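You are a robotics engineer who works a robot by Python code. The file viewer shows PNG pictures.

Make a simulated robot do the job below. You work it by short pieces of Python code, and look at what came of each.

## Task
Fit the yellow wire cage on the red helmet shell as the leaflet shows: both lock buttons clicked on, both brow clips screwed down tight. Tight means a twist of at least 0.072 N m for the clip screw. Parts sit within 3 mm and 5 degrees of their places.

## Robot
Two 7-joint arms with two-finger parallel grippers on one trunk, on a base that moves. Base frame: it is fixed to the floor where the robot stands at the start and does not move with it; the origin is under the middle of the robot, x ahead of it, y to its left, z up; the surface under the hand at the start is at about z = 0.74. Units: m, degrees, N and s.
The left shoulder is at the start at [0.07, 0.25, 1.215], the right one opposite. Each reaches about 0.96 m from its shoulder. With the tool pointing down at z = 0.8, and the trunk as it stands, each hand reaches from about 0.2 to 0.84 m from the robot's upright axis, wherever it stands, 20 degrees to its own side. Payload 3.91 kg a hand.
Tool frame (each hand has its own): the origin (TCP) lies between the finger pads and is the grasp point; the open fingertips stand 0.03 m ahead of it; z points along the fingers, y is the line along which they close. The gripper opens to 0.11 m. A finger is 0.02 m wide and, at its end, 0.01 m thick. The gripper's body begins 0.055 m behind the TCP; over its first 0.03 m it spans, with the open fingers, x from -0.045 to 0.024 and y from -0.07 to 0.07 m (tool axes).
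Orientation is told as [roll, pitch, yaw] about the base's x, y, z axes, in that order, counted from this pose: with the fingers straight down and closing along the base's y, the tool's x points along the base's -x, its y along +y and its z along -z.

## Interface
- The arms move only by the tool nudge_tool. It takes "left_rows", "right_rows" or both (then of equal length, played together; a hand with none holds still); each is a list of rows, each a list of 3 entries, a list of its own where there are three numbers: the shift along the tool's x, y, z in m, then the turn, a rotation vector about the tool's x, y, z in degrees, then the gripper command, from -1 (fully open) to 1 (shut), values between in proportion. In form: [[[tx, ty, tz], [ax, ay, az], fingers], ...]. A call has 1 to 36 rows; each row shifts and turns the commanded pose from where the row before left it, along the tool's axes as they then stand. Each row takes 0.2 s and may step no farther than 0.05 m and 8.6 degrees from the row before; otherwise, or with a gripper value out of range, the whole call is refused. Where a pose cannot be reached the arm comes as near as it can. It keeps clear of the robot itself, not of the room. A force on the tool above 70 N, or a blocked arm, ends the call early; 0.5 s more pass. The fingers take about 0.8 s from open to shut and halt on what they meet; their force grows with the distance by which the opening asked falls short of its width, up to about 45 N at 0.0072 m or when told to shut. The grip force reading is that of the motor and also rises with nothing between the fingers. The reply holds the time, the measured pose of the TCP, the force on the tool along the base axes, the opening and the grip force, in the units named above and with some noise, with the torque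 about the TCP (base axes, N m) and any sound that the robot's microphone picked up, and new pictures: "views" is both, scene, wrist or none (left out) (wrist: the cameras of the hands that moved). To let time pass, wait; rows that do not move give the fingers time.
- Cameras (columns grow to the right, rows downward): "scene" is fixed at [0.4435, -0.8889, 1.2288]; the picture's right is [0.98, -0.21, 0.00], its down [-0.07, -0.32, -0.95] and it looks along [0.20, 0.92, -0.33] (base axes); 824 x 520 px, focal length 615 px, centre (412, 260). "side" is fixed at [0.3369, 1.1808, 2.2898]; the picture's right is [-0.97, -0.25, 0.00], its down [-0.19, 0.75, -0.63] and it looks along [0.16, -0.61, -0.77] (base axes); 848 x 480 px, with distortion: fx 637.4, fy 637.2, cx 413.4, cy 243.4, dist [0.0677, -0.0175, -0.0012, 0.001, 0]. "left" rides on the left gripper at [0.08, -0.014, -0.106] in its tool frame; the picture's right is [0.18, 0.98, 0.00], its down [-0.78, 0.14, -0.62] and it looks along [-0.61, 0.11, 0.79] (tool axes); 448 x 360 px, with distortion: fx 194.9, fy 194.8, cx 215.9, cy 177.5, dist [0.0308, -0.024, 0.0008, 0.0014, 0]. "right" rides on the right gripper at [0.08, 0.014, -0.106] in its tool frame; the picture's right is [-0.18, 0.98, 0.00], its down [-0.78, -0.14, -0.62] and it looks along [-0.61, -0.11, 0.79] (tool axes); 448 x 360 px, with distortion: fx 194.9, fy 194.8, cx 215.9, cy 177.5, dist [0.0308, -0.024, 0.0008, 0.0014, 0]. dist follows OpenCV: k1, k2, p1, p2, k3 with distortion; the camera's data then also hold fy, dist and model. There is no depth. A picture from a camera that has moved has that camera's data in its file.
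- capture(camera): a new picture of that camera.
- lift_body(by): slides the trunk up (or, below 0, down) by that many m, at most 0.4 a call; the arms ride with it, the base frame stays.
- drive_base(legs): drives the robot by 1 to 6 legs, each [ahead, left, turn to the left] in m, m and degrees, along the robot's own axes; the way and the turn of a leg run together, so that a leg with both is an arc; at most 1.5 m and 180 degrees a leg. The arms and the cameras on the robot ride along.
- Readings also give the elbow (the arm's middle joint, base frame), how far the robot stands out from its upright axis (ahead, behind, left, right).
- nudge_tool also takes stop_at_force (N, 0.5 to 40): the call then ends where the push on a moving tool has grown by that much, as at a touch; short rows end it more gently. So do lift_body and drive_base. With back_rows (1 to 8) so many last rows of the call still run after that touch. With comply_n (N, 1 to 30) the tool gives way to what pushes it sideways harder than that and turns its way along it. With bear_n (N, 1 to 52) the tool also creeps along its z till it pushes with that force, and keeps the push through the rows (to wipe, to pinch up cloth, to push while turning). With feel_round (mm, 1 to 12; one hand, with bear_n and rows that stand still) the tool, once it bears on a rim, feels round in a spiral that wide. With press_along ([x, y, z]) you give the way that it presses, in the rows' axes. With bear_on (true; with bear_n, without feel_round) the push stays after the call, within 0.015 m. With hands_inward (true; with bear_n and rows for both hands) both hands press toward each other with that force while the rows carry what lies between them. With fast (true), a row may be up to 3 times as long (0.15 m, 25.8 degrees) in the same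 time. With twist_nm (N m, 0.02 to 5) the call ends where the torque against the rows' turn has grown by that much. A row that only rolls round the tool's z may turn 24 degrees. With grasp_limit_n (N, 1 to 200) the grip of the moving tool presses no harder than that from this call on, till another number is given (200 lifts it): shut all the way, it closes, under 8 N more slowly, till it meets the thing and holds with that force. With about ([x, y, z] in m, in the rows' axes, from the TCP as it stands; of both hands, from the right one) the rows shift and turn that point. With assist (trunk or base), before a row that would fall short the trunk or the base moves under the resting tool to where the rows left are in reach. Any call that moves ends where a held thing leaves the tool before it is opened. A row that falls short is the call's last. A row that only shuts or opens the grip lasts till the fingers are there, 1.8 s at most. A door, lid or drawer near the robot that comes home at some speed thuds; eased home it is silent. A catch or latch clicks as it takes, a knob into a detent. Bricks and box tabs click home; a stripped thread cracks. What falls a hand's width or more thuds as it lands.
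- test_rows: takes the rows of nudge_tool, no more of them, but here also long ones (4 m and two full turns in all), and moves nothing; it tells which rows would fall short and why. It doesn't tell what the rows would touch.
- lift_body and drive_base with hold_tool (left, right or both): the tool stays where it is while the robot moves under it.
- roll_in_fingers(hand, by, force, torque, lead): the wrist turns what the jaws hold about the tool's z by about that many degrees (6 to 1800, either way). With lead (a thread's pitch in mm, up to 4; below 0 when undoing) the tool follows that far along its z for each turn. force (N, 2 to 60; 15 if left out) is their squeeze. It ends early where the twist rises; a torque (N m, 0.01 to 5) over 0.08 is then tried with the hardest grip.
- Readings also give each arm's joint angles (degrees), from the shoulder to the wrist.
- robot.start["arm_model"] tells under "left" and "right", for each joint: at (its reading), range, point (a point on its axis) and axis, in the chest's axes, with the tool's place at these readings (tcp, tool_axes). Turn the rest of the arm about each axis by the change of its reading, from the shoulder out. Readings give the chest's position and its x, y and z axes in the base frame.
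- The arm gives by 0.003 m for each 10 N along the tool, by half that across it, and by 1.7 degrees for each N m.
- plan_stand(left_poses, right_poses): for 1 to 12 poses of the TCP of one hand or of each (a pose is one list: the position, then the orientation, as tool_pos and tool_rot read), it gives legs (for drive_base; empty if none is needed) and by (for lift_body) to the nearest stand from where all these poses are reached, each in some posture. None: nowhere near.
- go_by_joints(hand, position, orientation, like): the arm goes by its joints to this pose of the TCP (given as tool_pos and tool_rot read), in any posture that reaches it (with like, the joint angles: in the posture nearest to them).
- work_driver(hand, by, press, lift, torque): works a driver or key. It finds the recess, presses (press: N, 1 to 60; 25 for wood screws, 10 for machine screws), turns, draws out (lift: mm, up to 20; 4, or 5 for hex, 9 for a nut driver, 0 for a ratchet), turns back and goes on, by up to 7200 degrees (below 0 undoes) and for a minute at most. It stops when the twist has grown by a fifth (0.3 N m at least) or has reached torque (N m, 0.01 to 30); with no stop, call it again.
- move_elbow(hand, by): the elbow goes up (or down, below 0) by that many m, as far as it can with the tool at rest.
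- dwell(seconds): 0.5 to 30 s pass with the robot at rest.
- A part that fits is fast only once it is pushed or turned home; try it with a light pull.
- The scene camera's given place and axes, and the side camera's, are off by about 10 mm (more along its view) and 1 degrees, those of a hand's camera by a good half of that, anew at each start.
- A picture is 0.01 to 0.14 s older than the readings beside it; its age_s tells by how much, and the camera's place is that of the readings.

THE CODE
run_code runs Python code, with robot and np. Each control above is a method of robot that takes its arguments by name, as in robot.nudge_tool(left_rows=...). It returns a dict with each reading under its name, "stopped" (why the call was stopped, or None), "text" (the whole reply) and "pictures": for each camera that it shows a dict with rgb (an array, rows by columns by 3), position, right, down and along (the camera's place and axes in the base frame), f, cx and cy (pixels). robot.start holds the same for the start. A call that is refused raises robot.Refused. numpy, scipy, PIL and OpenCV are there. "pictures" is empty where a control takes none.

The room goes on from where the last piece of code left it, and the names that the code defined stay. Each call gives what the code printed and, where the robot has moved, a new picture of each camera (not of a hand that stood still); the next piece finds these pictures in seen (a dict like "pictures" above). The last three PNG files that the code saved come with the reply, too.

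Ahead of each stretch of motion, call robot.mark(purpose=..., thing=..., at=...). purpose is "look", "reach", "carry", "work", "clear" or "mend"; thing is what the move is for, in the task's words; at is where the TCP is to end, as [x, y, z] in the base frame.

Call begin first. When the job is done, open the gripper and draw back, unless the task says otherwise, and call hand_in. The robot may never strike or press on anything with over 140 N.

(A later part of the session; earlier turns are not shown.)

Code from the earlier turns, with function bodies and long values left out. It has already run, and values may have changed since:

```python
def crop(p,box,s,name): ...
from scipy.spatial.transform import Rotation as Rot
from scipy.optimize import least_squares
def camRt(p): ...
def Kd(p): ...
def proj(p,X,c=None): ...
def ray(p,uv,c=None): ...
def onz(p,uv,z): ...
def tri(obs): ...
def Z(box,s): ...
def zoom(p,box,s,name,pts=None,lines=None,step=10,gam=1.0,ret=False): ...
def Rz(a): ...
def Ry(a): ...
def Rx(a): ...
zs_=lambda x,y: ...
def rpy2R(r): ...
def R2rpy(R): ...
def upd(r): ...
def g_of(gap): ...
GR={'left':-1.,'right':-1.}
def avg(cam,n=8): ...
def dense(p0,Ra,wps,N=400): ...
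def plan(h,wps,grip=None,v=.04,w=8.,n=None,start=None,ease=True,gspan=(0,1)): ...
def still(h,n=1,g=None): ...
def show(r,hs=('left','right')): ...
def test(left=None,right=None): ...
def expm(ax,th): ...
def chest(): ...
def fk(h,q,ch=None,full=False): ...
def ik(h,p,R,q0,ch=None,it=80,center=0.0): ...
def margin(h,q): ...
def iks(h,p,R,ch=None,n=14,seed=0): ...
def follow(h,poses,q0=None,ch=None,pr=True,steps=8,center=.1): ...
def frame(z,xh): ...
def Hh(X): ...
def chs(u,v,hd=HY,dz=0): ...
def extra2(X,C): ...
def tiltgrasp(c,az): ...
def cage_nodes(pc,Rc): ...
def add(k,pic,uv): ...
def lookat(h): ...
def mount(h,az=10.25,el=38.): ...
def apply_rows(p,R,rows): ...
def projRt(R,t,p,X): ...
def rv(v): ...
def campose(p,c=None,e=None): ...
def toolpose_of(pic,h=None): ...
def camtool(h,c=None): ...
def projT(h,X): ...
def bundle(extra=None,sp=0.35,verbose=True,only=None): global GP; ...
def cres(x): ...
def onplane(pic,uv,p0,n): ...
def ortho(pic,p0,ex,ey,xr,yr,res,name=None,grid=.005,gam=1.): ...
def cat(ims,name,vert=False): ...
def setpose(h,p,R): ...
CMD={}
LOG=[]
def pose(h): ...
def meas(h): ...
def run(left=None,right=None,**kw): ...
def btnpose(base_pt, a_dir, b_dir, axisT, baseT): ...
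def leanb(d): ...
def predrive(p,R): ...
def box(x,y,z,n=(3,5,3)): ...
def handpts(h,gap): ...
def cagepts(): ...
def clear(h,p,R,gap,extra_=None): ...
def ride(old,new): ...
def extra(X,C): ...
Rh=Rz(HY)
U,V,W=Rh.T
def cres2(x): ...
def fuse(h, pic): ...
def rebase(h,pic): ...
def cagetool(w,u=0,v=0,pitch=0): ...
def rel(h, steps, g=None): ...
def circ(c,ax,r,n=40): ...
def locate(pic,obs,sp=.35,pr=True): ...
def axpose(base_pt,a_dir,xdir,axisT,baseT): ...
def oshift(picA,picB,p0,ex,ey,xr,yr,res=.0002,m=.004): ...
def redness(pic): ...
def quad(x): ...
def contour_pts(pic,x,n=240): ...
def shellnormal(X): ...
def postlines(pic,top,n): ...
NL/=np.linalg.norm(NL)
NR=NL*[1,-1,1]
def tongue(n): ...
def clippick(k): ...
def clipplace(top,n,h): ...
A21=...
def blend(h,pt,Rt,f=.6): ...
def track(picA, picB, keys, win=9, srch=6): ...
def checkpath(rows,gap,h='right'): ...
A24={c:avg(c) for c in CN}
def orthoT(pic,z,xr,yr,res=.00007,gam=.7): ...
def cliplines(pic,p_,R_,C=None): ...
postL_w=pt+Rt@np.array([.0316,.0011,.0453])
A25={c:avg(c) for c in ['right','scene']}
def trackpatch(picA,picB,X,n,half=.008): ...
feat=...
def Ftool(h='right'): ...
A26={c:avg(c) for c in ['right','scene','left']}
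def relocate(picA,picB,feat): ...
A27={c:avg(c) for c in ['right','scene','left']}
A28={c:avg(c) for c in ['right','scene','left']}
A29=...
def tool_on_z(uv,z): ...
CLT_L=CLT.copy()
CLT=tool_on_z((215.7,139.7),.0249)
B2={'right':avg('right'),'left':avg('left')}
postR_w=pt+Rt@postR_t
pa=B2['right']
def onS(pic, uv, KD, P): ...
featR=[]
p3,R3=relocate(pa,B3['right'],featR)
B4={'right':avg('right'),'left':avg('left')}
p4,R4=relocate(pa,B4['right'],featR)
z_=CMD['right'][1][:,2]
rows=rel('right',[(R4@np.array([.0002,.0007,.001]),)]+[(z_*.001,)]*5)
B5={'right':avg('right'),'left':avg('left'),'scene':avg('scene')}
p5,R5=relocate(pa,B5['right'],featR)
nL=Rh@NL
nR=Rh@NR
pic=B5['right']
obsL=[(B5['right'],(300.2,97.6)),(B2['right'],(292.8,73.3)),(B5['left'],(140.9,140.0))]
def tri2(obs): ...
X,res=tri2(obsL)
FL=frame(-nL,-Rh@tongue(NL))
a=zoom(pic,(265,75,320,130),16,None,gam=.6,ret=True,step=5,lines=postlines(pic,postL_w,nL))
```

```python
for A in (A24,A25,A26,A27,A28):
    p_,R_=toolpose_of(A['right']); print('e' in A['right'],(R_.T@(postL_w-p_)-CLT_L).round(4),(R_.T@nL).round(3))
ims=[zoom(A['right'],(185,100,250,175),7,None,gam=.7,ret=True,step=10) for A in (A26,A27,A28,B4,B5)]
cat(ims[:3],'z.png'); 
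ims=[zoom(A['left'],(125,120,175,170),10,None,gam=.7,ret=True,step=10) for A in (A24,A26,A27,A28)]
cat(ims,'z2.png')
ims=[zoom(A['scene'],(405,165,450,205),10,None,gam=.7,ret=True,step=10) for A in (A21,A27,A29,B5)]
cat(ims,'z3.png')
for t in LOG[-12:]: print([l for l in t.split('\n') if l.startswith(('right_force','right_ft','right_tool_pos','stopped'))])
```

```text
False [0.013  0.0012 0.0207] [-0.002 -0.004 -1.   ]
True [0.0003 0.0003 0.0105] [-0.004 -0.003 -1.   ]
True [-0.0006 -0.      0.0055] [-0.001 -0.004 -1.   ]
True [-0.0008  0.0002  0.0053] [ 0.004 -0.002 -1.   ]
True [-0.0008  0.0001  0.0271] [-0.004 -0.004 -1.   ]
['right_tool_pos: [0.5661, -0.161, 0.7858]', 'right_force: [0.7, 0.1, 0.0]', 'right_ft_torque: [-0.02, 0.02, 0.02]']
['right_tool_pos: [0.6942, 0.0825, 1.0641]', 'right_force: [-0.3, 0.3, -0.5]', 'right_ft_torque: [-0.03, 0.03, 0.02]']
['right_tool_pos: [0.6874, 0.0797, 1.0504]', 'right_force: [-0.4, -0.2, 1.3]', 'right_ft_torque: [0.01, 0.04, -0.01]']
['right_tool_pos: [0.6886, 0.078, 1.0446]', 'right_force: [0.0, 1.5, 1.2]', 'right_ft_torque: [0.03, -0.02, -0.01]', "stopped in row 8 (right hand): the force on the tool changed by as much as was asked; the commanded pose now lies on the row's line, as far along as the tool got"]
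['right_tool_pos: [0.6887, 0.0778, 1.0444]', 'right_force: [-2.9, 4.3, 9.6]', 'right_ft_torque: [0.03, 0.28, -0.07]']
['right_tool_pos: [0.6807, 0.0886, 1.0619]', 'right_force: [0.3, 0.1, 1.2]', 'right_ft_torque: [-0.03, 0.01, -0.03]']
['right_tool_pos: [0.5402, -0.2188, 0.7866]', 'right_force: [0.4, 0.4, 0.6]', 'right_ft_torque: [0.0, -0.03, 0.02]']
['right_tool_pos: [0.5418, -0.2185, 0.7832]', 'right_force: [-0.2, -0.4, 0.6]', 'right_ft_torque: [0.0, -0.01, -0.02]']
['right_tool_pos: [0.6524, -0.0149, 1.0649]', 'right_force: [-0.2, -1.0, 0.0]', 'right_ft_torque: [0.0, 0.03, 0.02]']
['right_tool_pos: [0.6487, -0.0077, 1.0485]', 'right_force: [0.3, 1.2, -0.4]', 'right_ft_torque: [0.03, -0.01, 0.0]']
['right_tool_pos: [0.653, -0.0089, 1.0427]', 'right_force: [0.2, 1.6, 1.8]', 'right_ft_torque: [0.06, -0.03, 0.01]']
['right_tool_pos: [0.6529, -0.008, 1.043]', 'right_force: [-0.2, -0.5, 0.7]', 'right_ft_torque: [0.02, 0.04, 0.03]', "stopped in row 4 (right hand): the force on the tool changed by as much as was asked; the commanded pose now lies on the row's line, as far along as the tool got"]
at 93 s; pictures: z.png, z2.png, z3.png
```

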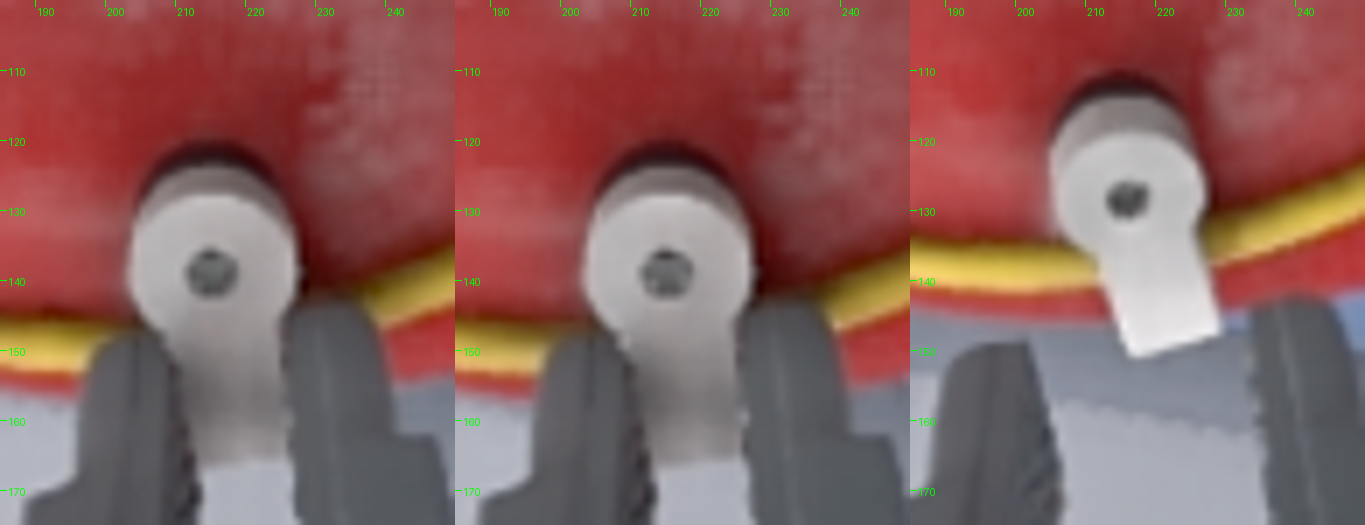

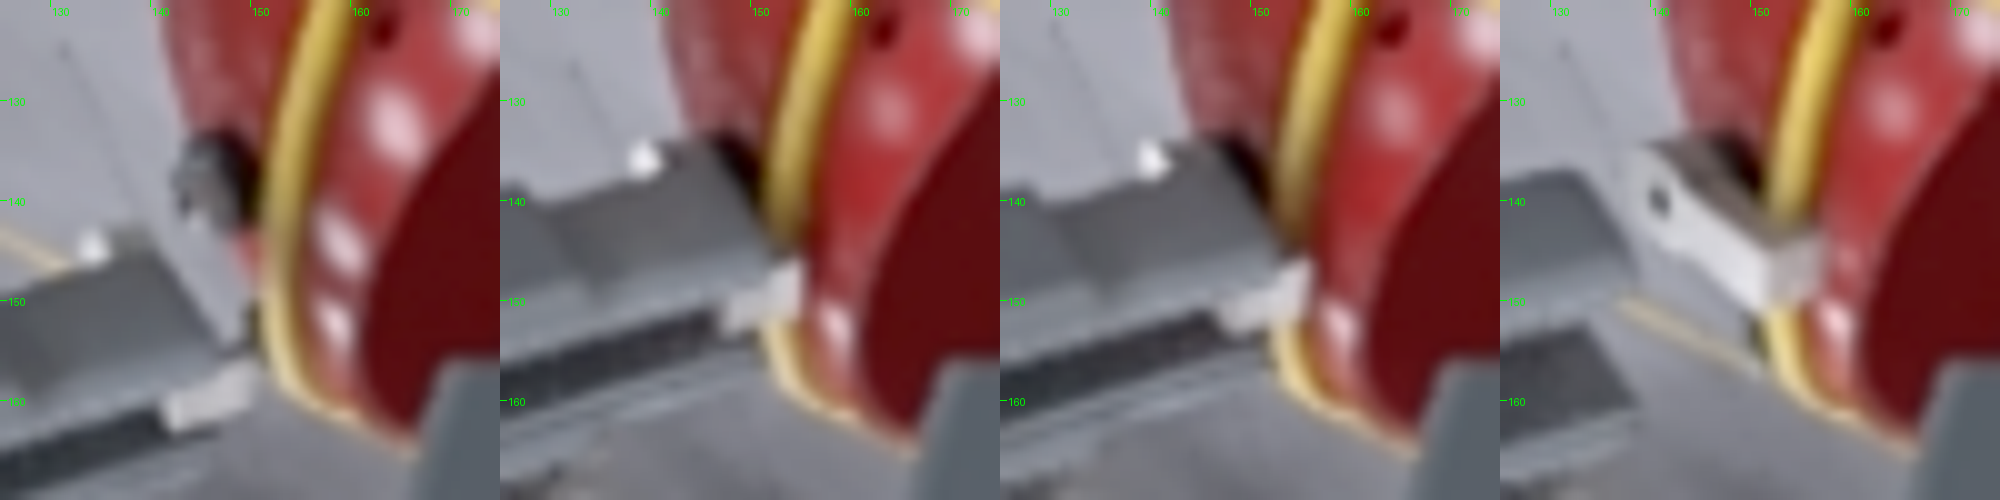

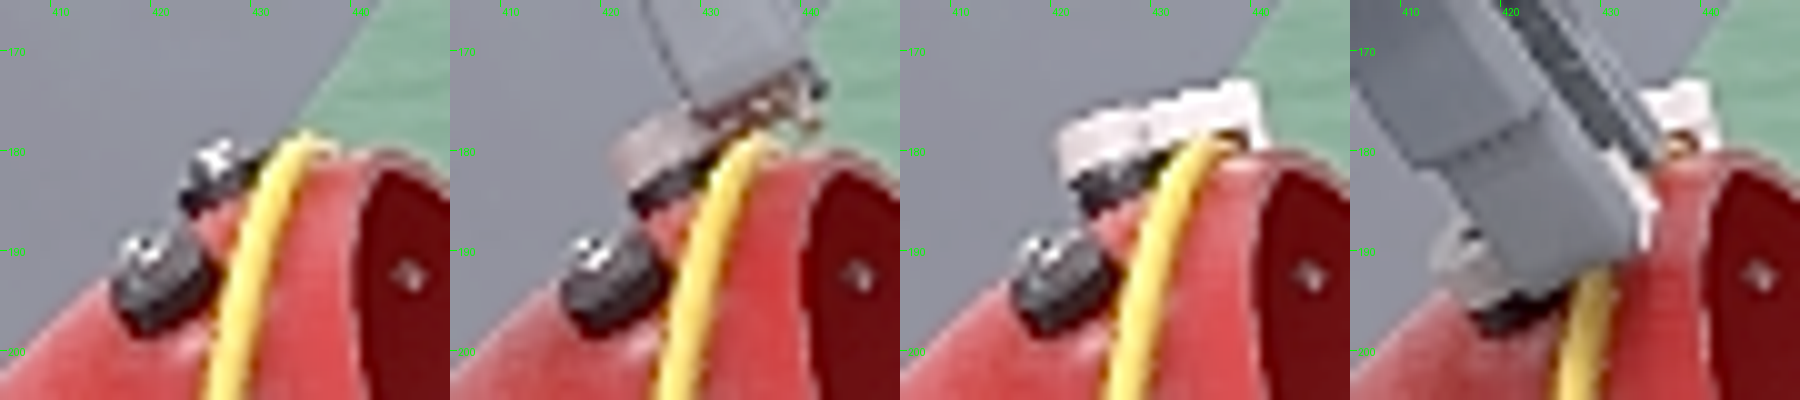

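```python
pR_seat,RR_seat=p5.copy(),R5.copy()
CMD['right']=((p5+meas('right')[0])/2,R5)
p0,R0=CMD['right']
pL,RL=clipplace(postL_w,NL,.005+.020)
rows=still('right',2,g_of(.024))
GR['right']=g_of(.024)
mid=(p0+nR*.024+pL+nL*.004)/2+W*.004
Rm=rv(Rot.from_matrix(RL@R0.T).as_rotvec()*.5)@R0
rows2=plan('right',[(p0+nR*.016,R0),(mid,Rm),(pL,RL)],v=.02,w=7)
print(len(rows2),np.round([r_[0] for r_ in rows2[:3]],4),np.round([r_[1] for r_ in rows2[:3]],1)); checkpath(rows2,.024); test(right=rows+rows2)
```

```text
9 [[ 0.0003 -0.0006 -0.0084]
 [-0.0009  0.0028 -0.0092]
 [ 0.0012  0.0143 -0.0012]] [[-0.   0.  -0. ]
 [ 2.2 -0.  -1.3]
 [ 5.7 -0.  -3.2]]
[[0.014 0.023 0.024 0.025 0.025 0.026 0.027 0.028 0.028]
 [0.017 0.026 0.028 0.028 0.029 0.03  0.031 0.031 0.031]
 [1.012 1.022 1.028 1.033 1.037 1.034 1.03  1.027 1.024]]
every row is in reach
at 93 s; pictures: scene, side
```

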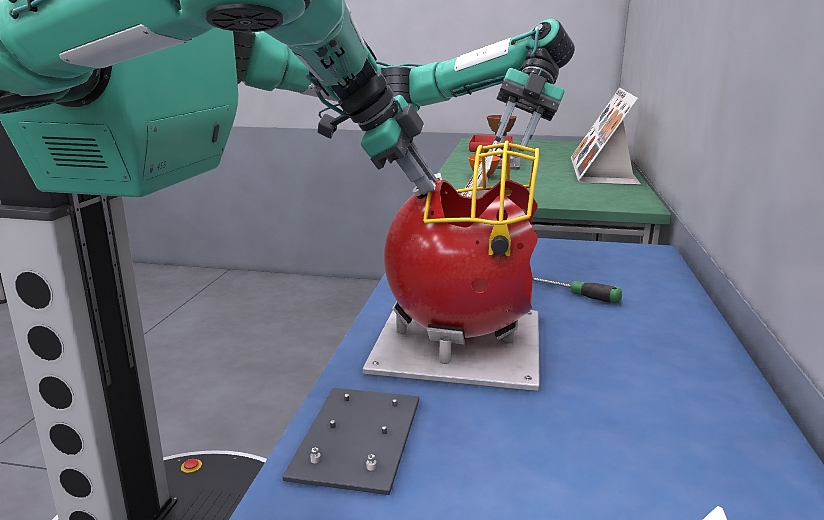

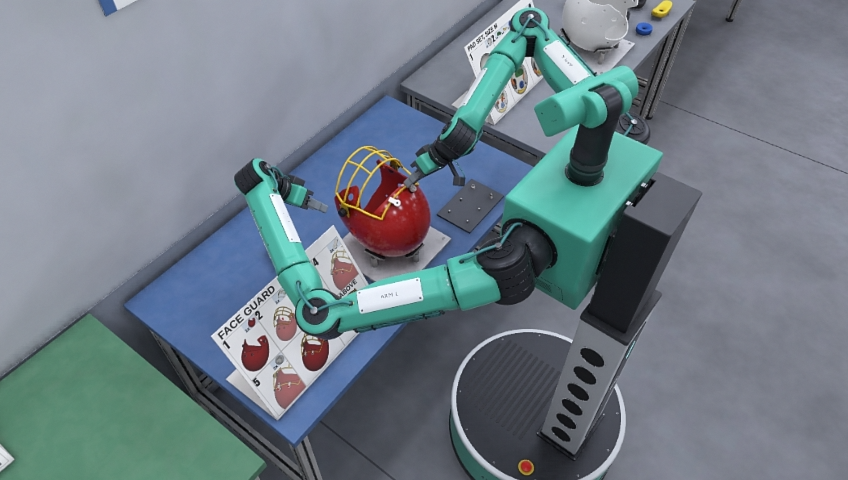

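```python
XLc=X.copy()
Rcl=RL@rv(np.radians([0,0,-6.5]))@rv(np.radians([0,9,0]))
pcl=XLc-Rcl@CLT
ims=[zoom(B5['right'],(270,75,320,130),10,None,gam=.7,ret=True,lines=cliplines(B5['right'],pcl,Rcl)),
 zoom(A28['right'],(195,105,245,160),10,None,gam=.7,ret=True,lines=cliplines(A28['right'],pcl,Rcl)),
 zoom(B5['left'],(130,125,165,160),15.7,None,gam=.7,ret=True,lines=cliplines(B5['left'],pcl,Rcl))]
cat(ims,'z.png')
```

```text
at 93 s; pictures: z.png
```

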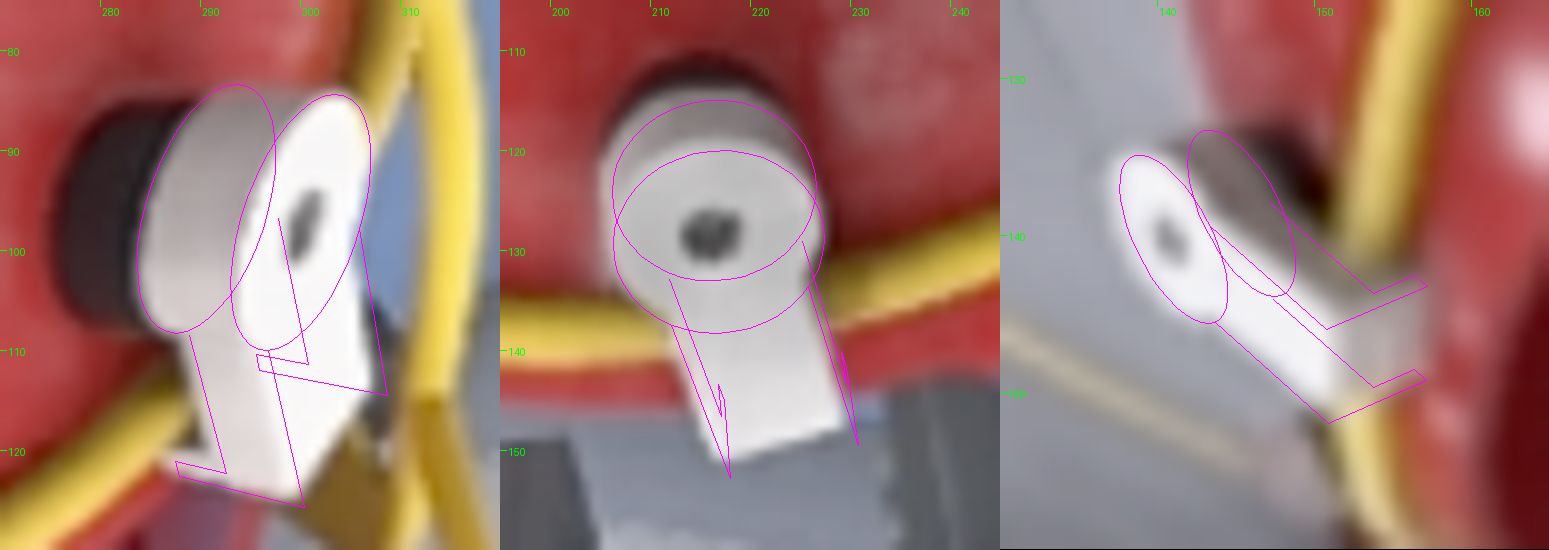

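```python
Rcl=RL@rv(np.radians([0,0,-6.5]))@rv(np.radians([0,10,0])); pcl=XLc-Rcl@CLT
ph_=pcl-Rcl[:,2]*.014
Rm=rv(Rot.from_matrix(Rcl@R0.T).as_rotvec()*.5)@R0
mid=(p0+nR*.024+ph_-Rcl[:,2]*.010)/2+W*.003
rows=still('right',2,g_of(.024))
rows2=plan('right',[(p0+nR*.016,R0),(mid,Rm),(ph_,Rcl)],v=.02,w=7)
checkpath(rows2,.024)
robot.mark(purpose='mend',thing='left brow clip',at=ph_.tolist())
r=run(right=rows+rows2)
B6={'right':avg('right'),'left':avg('left'),'scene':avg('scene')}
pic=B6['right']; 
p6,R6=relocate(A28['right'],pic,feat[1:]); print(R6.T@(XLc-p6)-CLT)
zoom(pic,(110,70,270,190),7,'z.png',lines=cliplines(pic,pcl,Rcl),gam=.7)
zoom(B6['scene'],(400,160,455,210),16,'z2.png',gam=.8)
```

```text
[[0.013 0.022 0.023 0.023 0.023 0.023 0.023 0.022 0.022 0.021]
 [0.016 0.026 0.027 0.027 0.026 0.026 0.025 0.024 0.023 0.022]
 [1.012 1.021 1.027 1.031 1.035 1.033 1.03  1.025 1.021 1.018]]
t 95.7 stopped: None
  right [0.6917, 0.0865, 1.0543] [-25.3, -15.8, -9.8] F [-0.2, 0.0, -0.4] T [-0.02, -0.03, 0.02] gap 0.0238 gf 0.0 q [110.6, -10.5, -107.7, 91.6, -87.4, 92.8, -92.5]
  | right joints allow a turn about the tool's z of: [260.0, -70.0]
   right meas-cmd mm [-0.4  0.7 -1.9] deg [  9.65 -44.21  -6.8 ]
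4 features
e [ 0.    0.   -0.02] [-0.8  0.2  0.2] res [-0.1 -0.   0.   0.2  0.2 -0.  -0.2 -0.1]
[-0.0021 -0.0012  0.0143]
at 96 s; pictures: scene, right, side, z.png, z2.png
```

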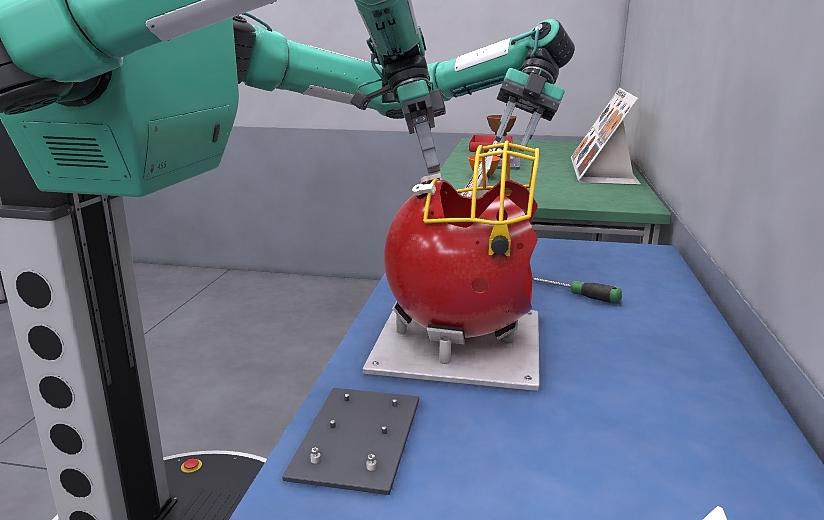

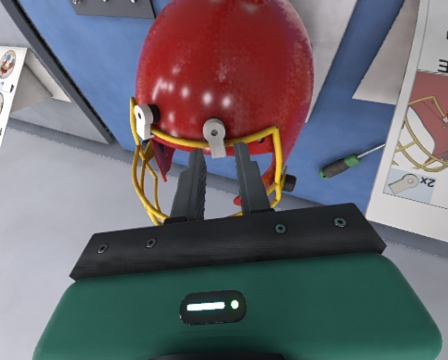

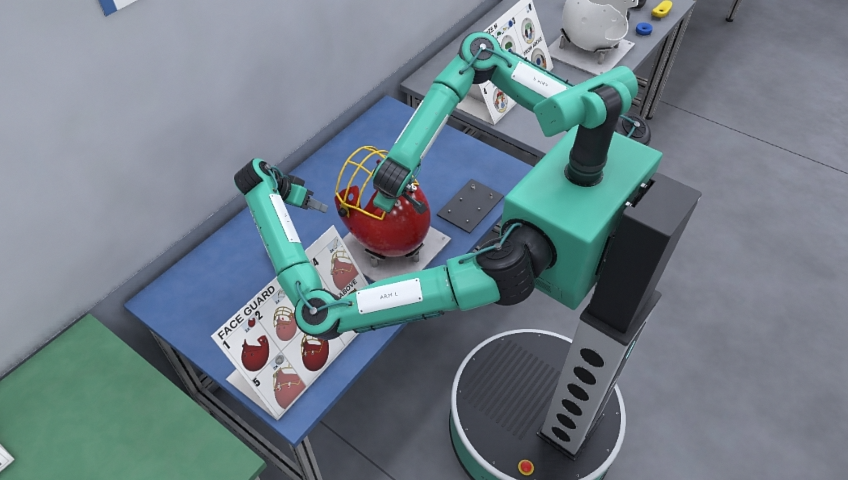

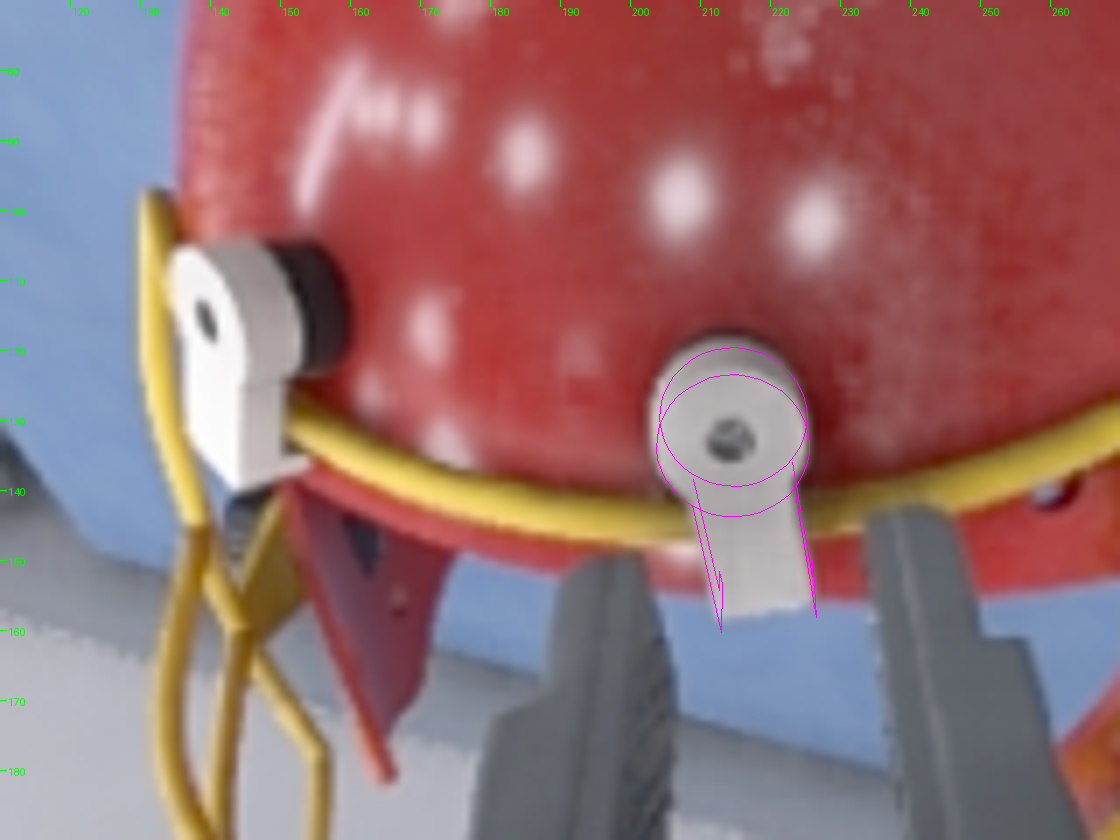

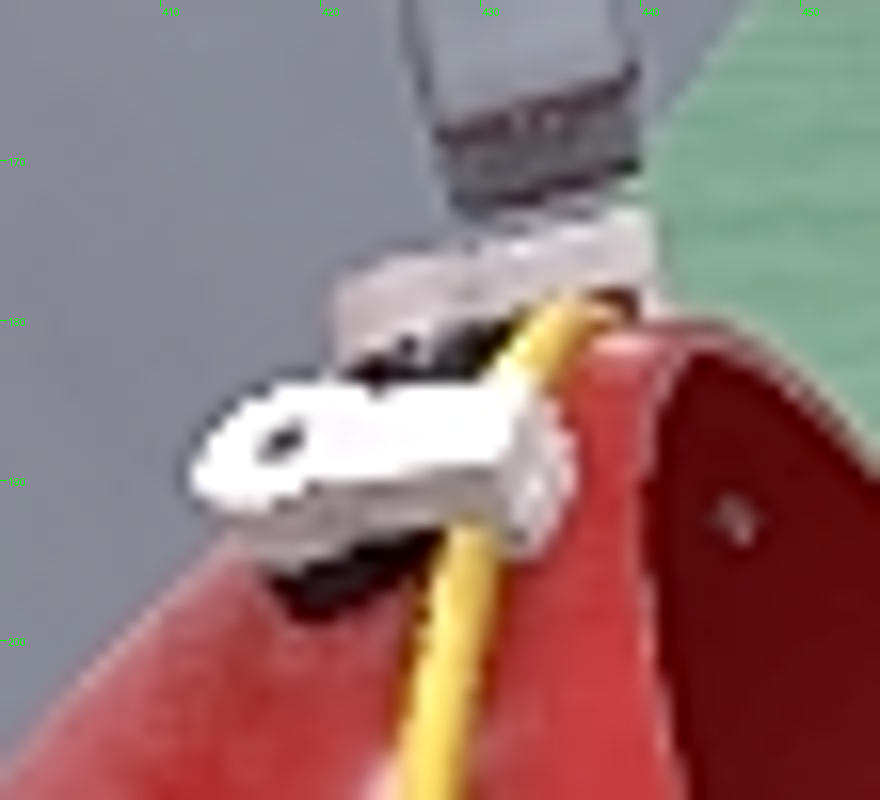

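```python
import types,dis
used={}
for k_,f_ in list(globals().items()):
    if isinstance(f_,types.FunctionType) and f_.__globals__ is globals():
        def names(co):
            s={i.argval for i in dis.get_instructions(co) if i.opname=='LOAD_GLOBAL'}
            for c in co.co_consts:
                if isinstance(c,types.CodeType): s|=names(c)
            return s
        for n_ in names(f_.__code__):
            if n_ in globals() and not isinstance(globals()[n_],(types.FunctionType,types.ModuleType,type)): used.setdefault(n_,[]).append(k_)
for k_,v_ in sorted(used.items()): print(k_,v_)
```

```text
A0 ['bundle', 'projT']
A5 ['cres2']
ALL ['bundle', 'add']
CAMR ['bundle', 'toolpose_of', 'camtool']
CAMT ['bundle', 'toolpose_of', 'lookat', 'camtool']
CLT ['clipplace', 'cliplines']
CM ['cage_nodes', 'cagepts']
CMD ['pose', 'run', 'ride', 'rebase', 'rel', 'blend', 'checkpath']
CN ['bundle']
COB ['cres', 'cres2']
CORR ['campose', 'bundle', 'camtool']
D ['qres']
GP ['bundle']
GR ['plan', 'still', 'run', 'rel']
HO ['cres2']
KC ['checkpath']
KN ['bundle', 'extra2']
KS ['checkpath']
LOG ['run']
MA ['fk', 'ik', 'margin', 'iks']
O ['qres']
PAD ['bundle']
R ['shellnormal']
R0 ['rpy2R', 'R2rpy']
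Rc0 ['cres2']
RcT ['cagetool']
Rcp ['clippick']
Rg ['cres2']
Rh ['Hh', 'cagetool', 'clipplace']
Rt5 ['cres2']
SCR ['bundle']
SIG ['bundle']
ST ['upd', 'chest', 'follow', 'setpose', 'meas', 'Ftool']
T2R ['predrive']
T2p ['predrive']
TH ['tiltgrasp']
U ['chs', 'tiltgrasp', 'leanb', 'clippick', 'track', 'trackpatch']
V ['chs', 'track']
W ['tiltgrasp', 'leanb', 'clippick']
XW ['bundle', 'locate', 'clippick', 'track']
ZT ['tiltgrasp']
c ['shellnormal']
nodes ['cres', 'cage_nodes', 'cagepts']
nodes2 ['cres2']
pc0 ['cres2']
pcT ['cagetool']
pg ['cres2']
ph ['Hh', 'chs', 'cagetool']
postL_w ['tri2']
pt5 ['cres2']
r ['shellnormal']
robot ['avg', 'run', 'test']
at 96 s; pictures: none, as the robot has not moved
```

```python
R0=np.diag([-1.,1,-1])
pm,Rm=meas('right'); print(np.degrees(Rot.from_matrix(Rm@CMD['right'][1].T).as_rotvec()), (pm-CMD['right'][0])*1e3,(p6-CMD['right'][0])*1e3)
pic=B6['right']
obsR=[(B6['right'],(139.3,115.7)),(B6['scene'],(417.6,187.4))]
XRc,res=tri2(obsR); FR=frame(-nR,-Rh@tongue(NR)); print('right clip hole top rel post',FR.T@(XRc-postR_w),res)
XL2,res=tri2(obsL+[(B6['right'],(214.3,132.8))]); print('left',FL.T@(XL2-postL_w),res)
print('left clip in tool',tool_on_z((214.3,132.8),(R6.T@(XLc-p6))[2]))
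pr_=XRc-FR@CLT
ims=[zoom(pic,(125,95,170,145),11,None,gam=.6,ret=True,lines=cliplines(pic,pr_,FR)),zoom(B6['scene'],(408,175,442,205),18.3,None,gam=.8,ret=True,lines=cliplines(B6['scene'],pr_,FR)),zoom(pic,(195,112,235,162),11,None,gam=.7,ret=True)]
cat(ims,'z.png')
```

```text
[-0.1054  0.141  -0.2551] [-0.384   0.7202 -1.853 ] [-1.4774  1.5148 -0.8565]
right clip hole top rel post [-0.     -0.0018 -0.0058] [ 0.006   0.0489 -0.0736  0.0494]
left [-0.0014  0.0004 -0.0052] [-0.1795 -0.2323 -0.1954 -0.4902 -0.1315  0.3122 -0.0992  0.7388]
left clip in tool [ 0.0169 -0.0013  0.0392]
at 96 s; pictures: z.png
```

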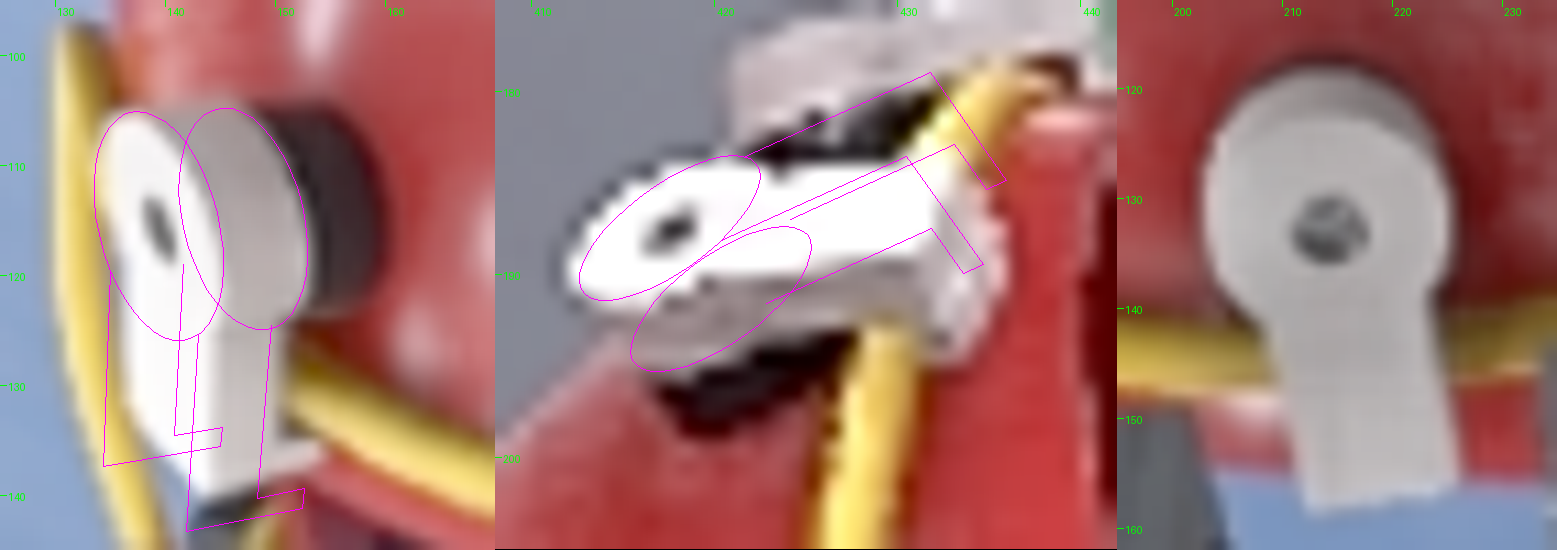

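```python
sc=B6['scene']
def sp(X): return (proj(sc,X)+.5).round(1)
print('R held (hand)',sp(p5+R5@CLT),'R now',sp(XRc),'postR',sp(postR_w),sp(postR_w+nR*.005))
p27,R27=toolpose_of(A27['right'])
print('L held',sp(p27+R27@CLT_L),'L now',sp(XLc),'postL',sp(postL_w))
print(Hh(p5+R5@CLT),Hh(p27+R27@CLT_L),Hh(XRc),Hh(XLc))
ims=[zoom(A21['scene'],(408,170,445,202),14,None,gam=.8,ret=True,lines=postlines(sc,postR_w,nR)+postlines(sc,postL_w,nL)),
zoom(B5['scene'],(408,170,445,202),14,None,gam=.8,ret=True,lines=cliplines(sc,p5,R5)),
zoom(A27['scene'],(408,170,445,202),14,None,gam=.8,ret=True,lines=cliplines(sc,p27,R27,CLT_L))]
cat(ims,'z.png')
ims=[zoom(A28['right'],(115,85,165,135),10,None,gam=.6,ret=True,lines=postlines(A28['right'],postR_w,nR)),
zoom(A27['right'],(115,85,165,135),10,None,gam=.6,ret=True,lines=postlines(A27['right'],postR_w,nR)),
zoom(B6['right'],(120,90,170,140),10,None,gam=.6,ret=True,lines=postlines(B6['right'],postR_w,nR))]
cat(ims,'z2.png')
```

```text
R held (hand) [419.5 188.7] R now [417.5 187.4] postR [419.7 189.6] [418.  187.2]
L held [424.7 177.8] L now [426.3 177.4] postL [426.5 180.5]
[-0.1305 -0.0347  0.0547] [-0.1342  0.0353  0.0566] [-0.1331 -0.0369  0.057 ] [-0.1318  0.0366  0.0572]
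at 96 s; pictures: z.png, z2.png
```

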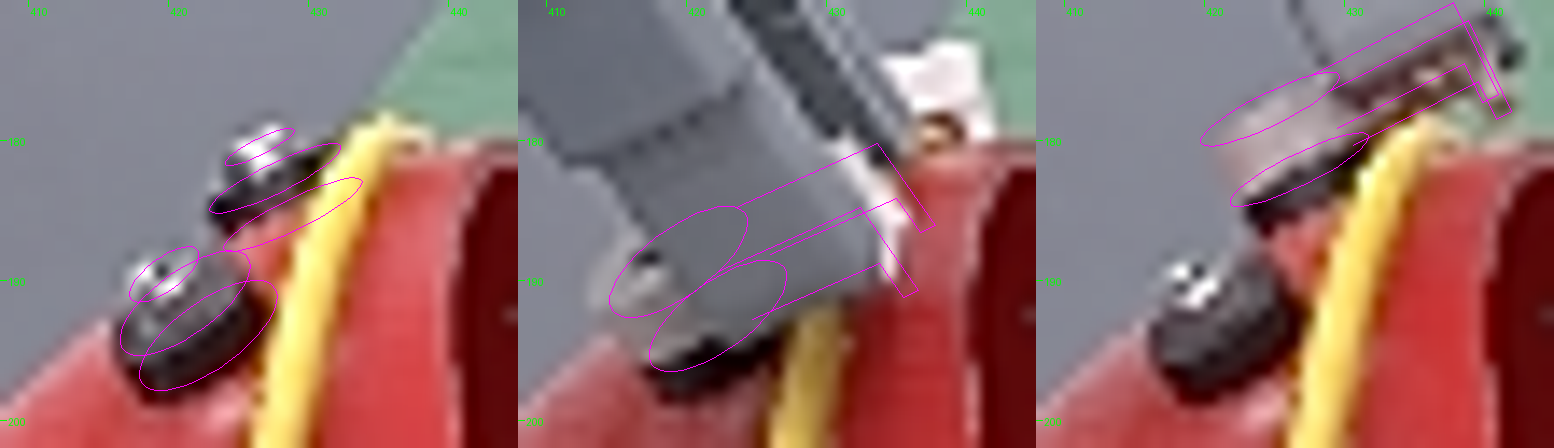

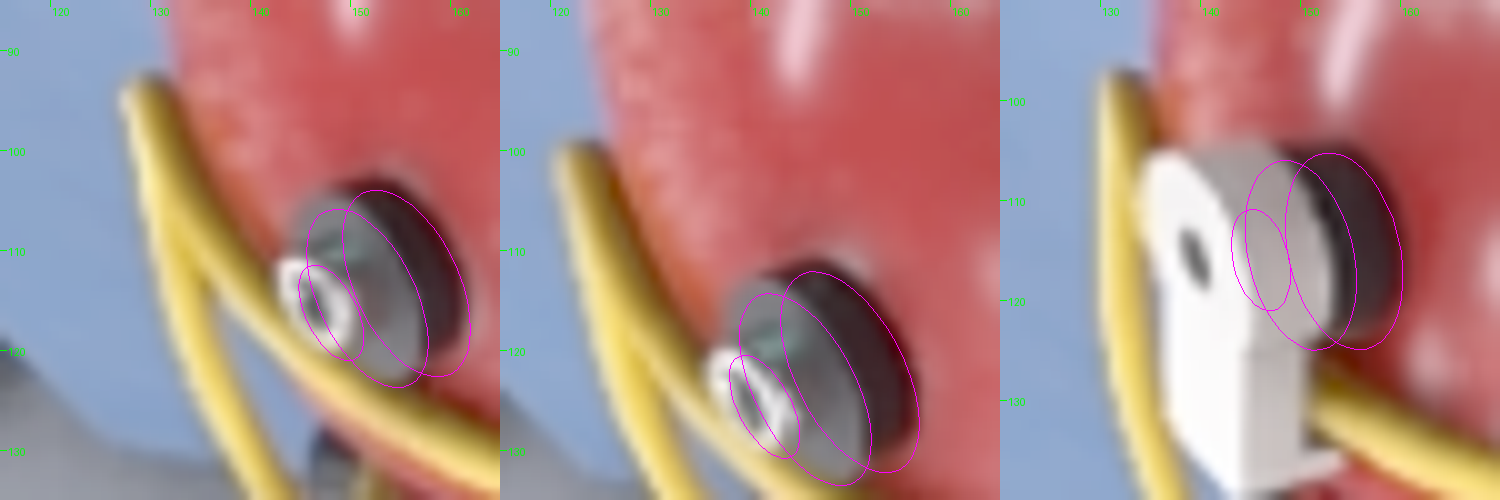

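```python
hole=p6+R6@np.array([.0169,-.0013,.0392])
print(FL.T@(hole-postL_w))
hole_t=hole-FL[:,1]*.0003
Rtr=FL@rv(np.radians([0,0,.5]))@rv(np.radians([0,10,0]))
ptr=hole_t-Rtr@np.array([.0180,0,.0255])
CMD['right']=(p6,R6) if False else CMD['right']
off=CMD['right'][0]-p6   # commanded minus seen
print(off*1e3)
blend('right',p6,R6,.6)
rows=plan('right',[(ptr,Rtr)],grip=g_of(.022),n=4)
robot.mark(purpose='work',thing='left brow clip',at=ptr.tolist())
r=run(right=rows,stop_at_force=5)
B7={'right':avg('right')}
pic=B7['right']; p7,R7=relocate(B6['right'],pic,feat[1:]); print(R7.T@(hole_t-p7),R7.T@(postL_w-p7))
zoom(pic,(180,110,260,180),12,'z.png',lines=cliplines(pic,p7,R7,np.array([.018,0,.0255])),gam=.7)
```

```text
[-0.0007  0.0005 -0.0052]
[ 1.4774 -1.5148  0.8565]
t 96.9 stopped: None
  right [0.6922, 0.0781, 1.0444] [-21.9, -18.6, -16.0] F [-0.4, -0.2, -0.1] T [-0.01, 0.02, -0.01] gap 0.0228 gf 0.0 q [109.7, -8.9, -108.5, 92.9, -88.9, 90.7, -86.0]
  | right joints allow a turn about the tool's z of: [260.0, -80.0]
   right meas-cmd mm [-0.3  1.1 -1. ] deg [0.1  0.06 0.22]
4 features
e [ 0.02 -0.02 -0.08] [-0.2 -0.5  0.3] res [ 0.   0.1 -0.1 -0.  -0.   0.2 -0.1 -0.4]
[ 0.0175 -0.0007  0.0253] [ 0.0174 -0.0009  0.0305]
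at 97 s; pictures: scene, right, side, z.png
```

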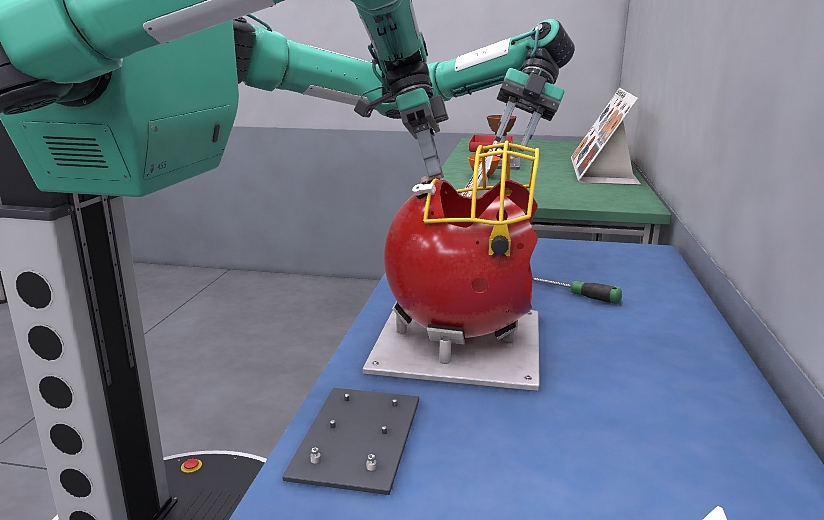

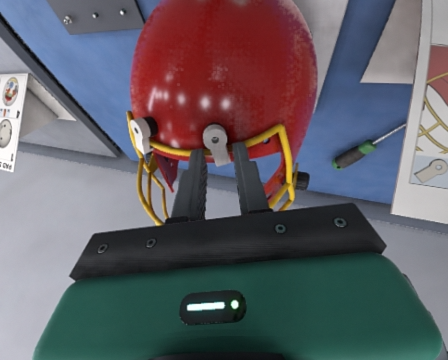

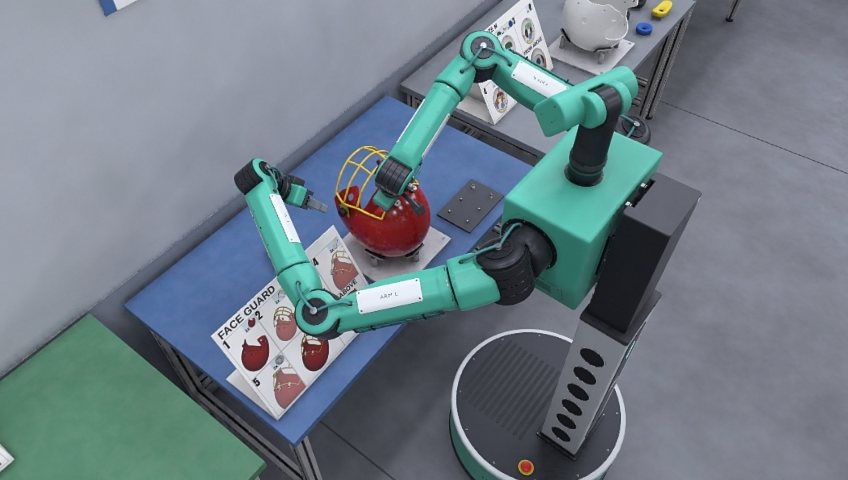

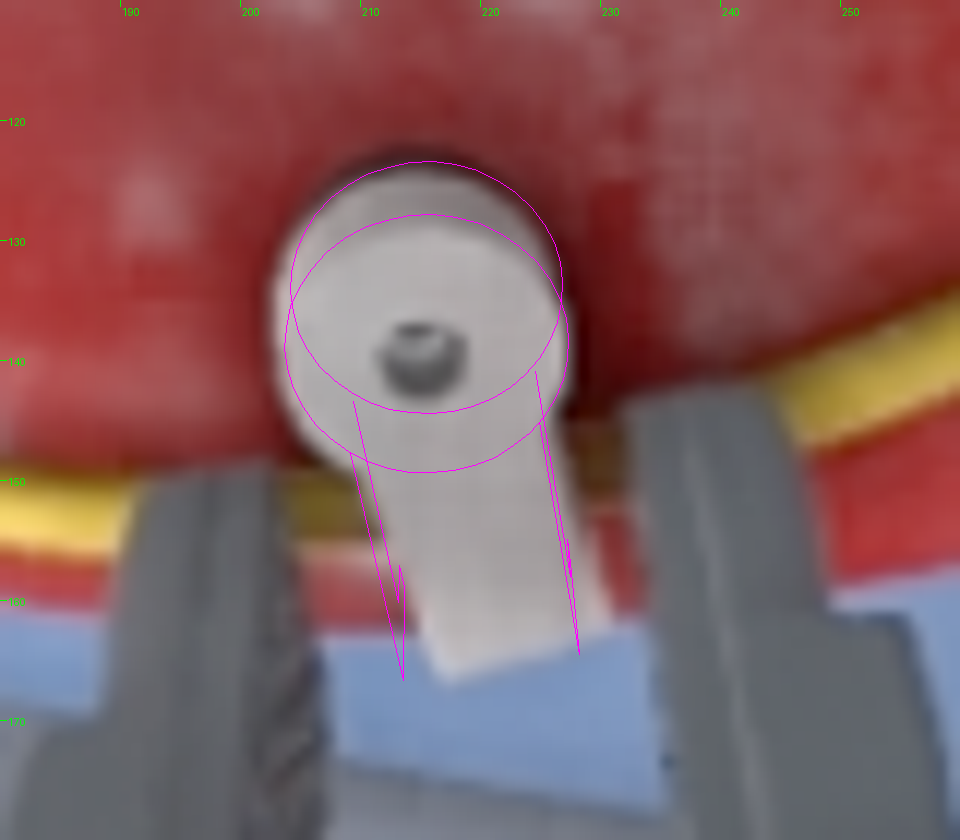

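```python
rows=rel('right',[(R7[:,1]*-.0006,)],g_of(.016))+still('right',1,g_of(.013))+still('right',2,g_of(.0112))
r=run(right=rows)
print(Ftool())
B8={'right':avg('right')}
pic=B8['right']; p8,R8=relocate(B6['right'],pic,feat[1:]); print(R8.T@(hole_t-p8),R8.T@(postL_w-p8))
zoom(pic,(180,110,260,180),12,'z.png',lines=cliplines(pic,p8,R8,np.array([.0174,0,.0255])),gam=.7)
```

```text
t 98.6 stopped: None
  right [0.6925, 0.0779, 1.0448] [-22.3, -18.7, -16.0] F [-0.9, 0.3, -0.3] T [-0.02, -0.01, 0.03] gap 0.0124 gf 9.0 q [109.8, -9.0, -108.5, 92.9, -88.9, 90.9, -86.0]
  | right joints allow a turn about the tool's z of: [260.0, -80.0]
   right meas-cmd mm [ 0.2  1.4 -0.8] deg [-0.3   0.07  0.1 ]
(array([ 0.994 ,  0.0298, -0.0335]), array([ 0.006 , -0.0268, -0.0254]))
4 features
e [ 0.02 -0.05 -0.04] [ 0.6 -0.7  0.5] res [-0.   0.1 -0.1  0.  -0.   0.2  0.1 -0.3]
[ 0.0177 -0.0004  0.0256] [ 0.0176 -0.0005  0.0308]
at 99 s; pictures: scene, right, side, z.png
```

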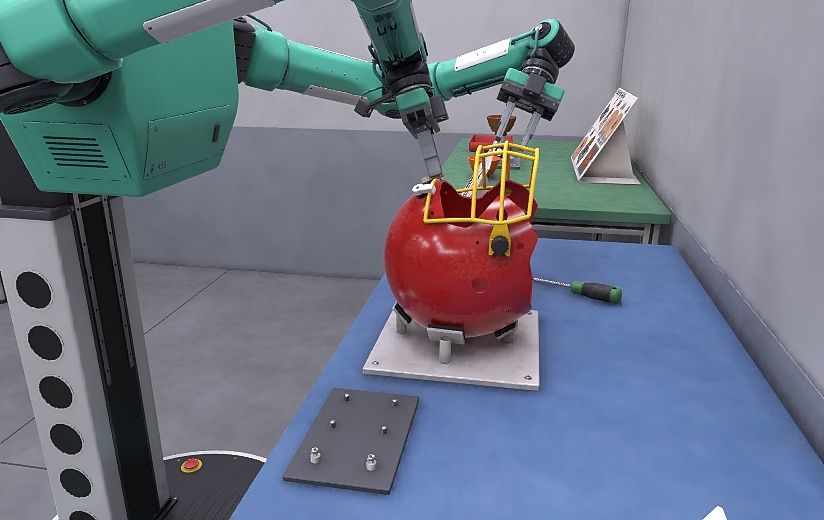

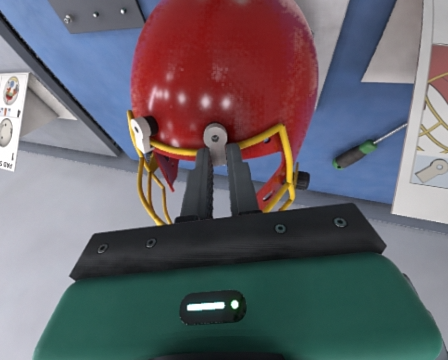

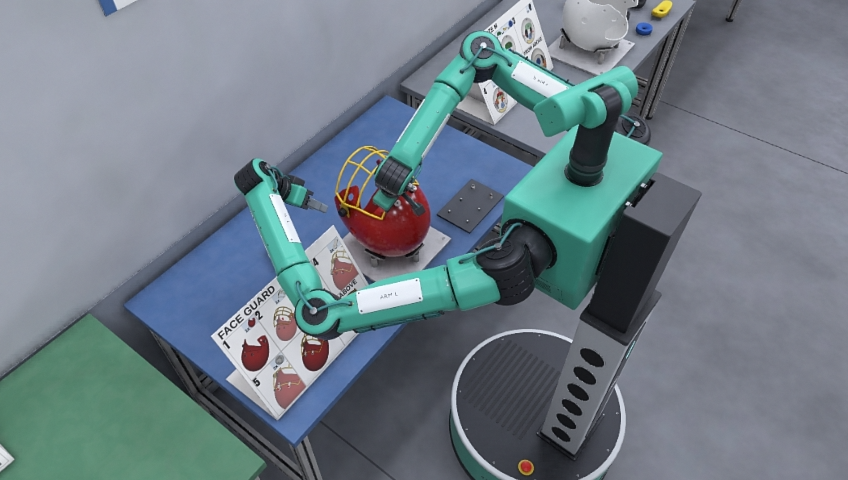

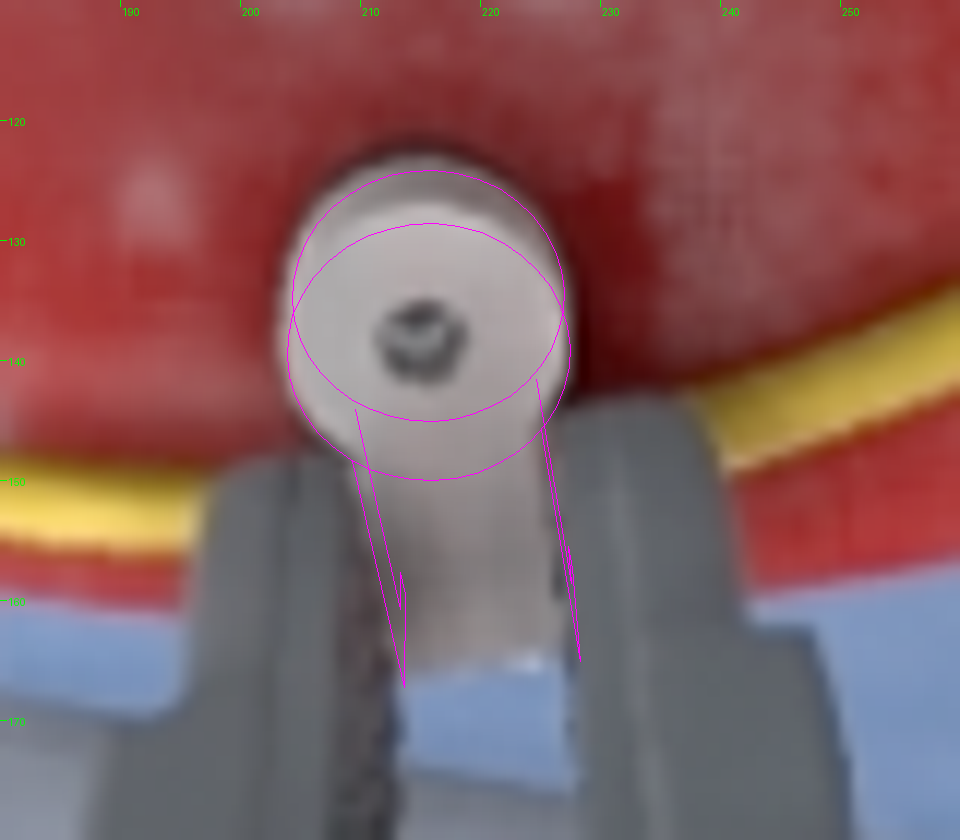

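```python
z_=CMD['right'][1][:,2]
robot.mark(purpose='clear',thing='left brow clip',at=(p8-z_*.02).tolist())
rows=still('right',2,g_of(.019))
GR['right']=g_of(.019)
rows+=rel('right',[(-z_*.005,),(-z_*.009,),(-z_*.006,)])
r=run(right=rows)
B9={'right':avg('right'),'left':avg('left'),'scene':avg('scene'),'side':avg('side')}
pic=B9['right']; p9,R9=relocate(B6['right'],pic,feat[1:]); print(R9.T@(hole_t-p9),R9.T@(postL_w-p9))
zoom(pic,(185,105,250,170),14,'z.png',lines=cliplines(pic,hole_t,Rtr,np.zeros(3)),gam=.7)
zoom(B9['side'],(200,215,380,420),5,'z2.png',step=20)
```

```text
t 100.2 stopped: None
  right [0.689, 0.085, 1.0637] [-22.2, -18.6, -15.9] F [0.0, -0.5, 0.5] T [0.0, 0.02, 0.0] gap 0.0198 gf 0.1 q [111.8, -9.6, -107.4, 92.8, -86.7, 91.6, -86.1]
  | right joints allow a turn about the tool's z of: [260.0, -80.0]
   right meas-cmd mm [ 0.3 -0.4  0.5] deg [-0.18  0.14  0.23]
4 features
e [-0.01  0.04 -0.03] [-0.8 -0.5 -0.5] res [ 0.   0.   0.1 -0.  -0.1 -0.2 -0.1  0. ]
[0.0176 0.0002 0.0462] [0.0174 0.0001 0.0514]
at 100 s; pictures: scene, right, side, z.png, z2.png
```

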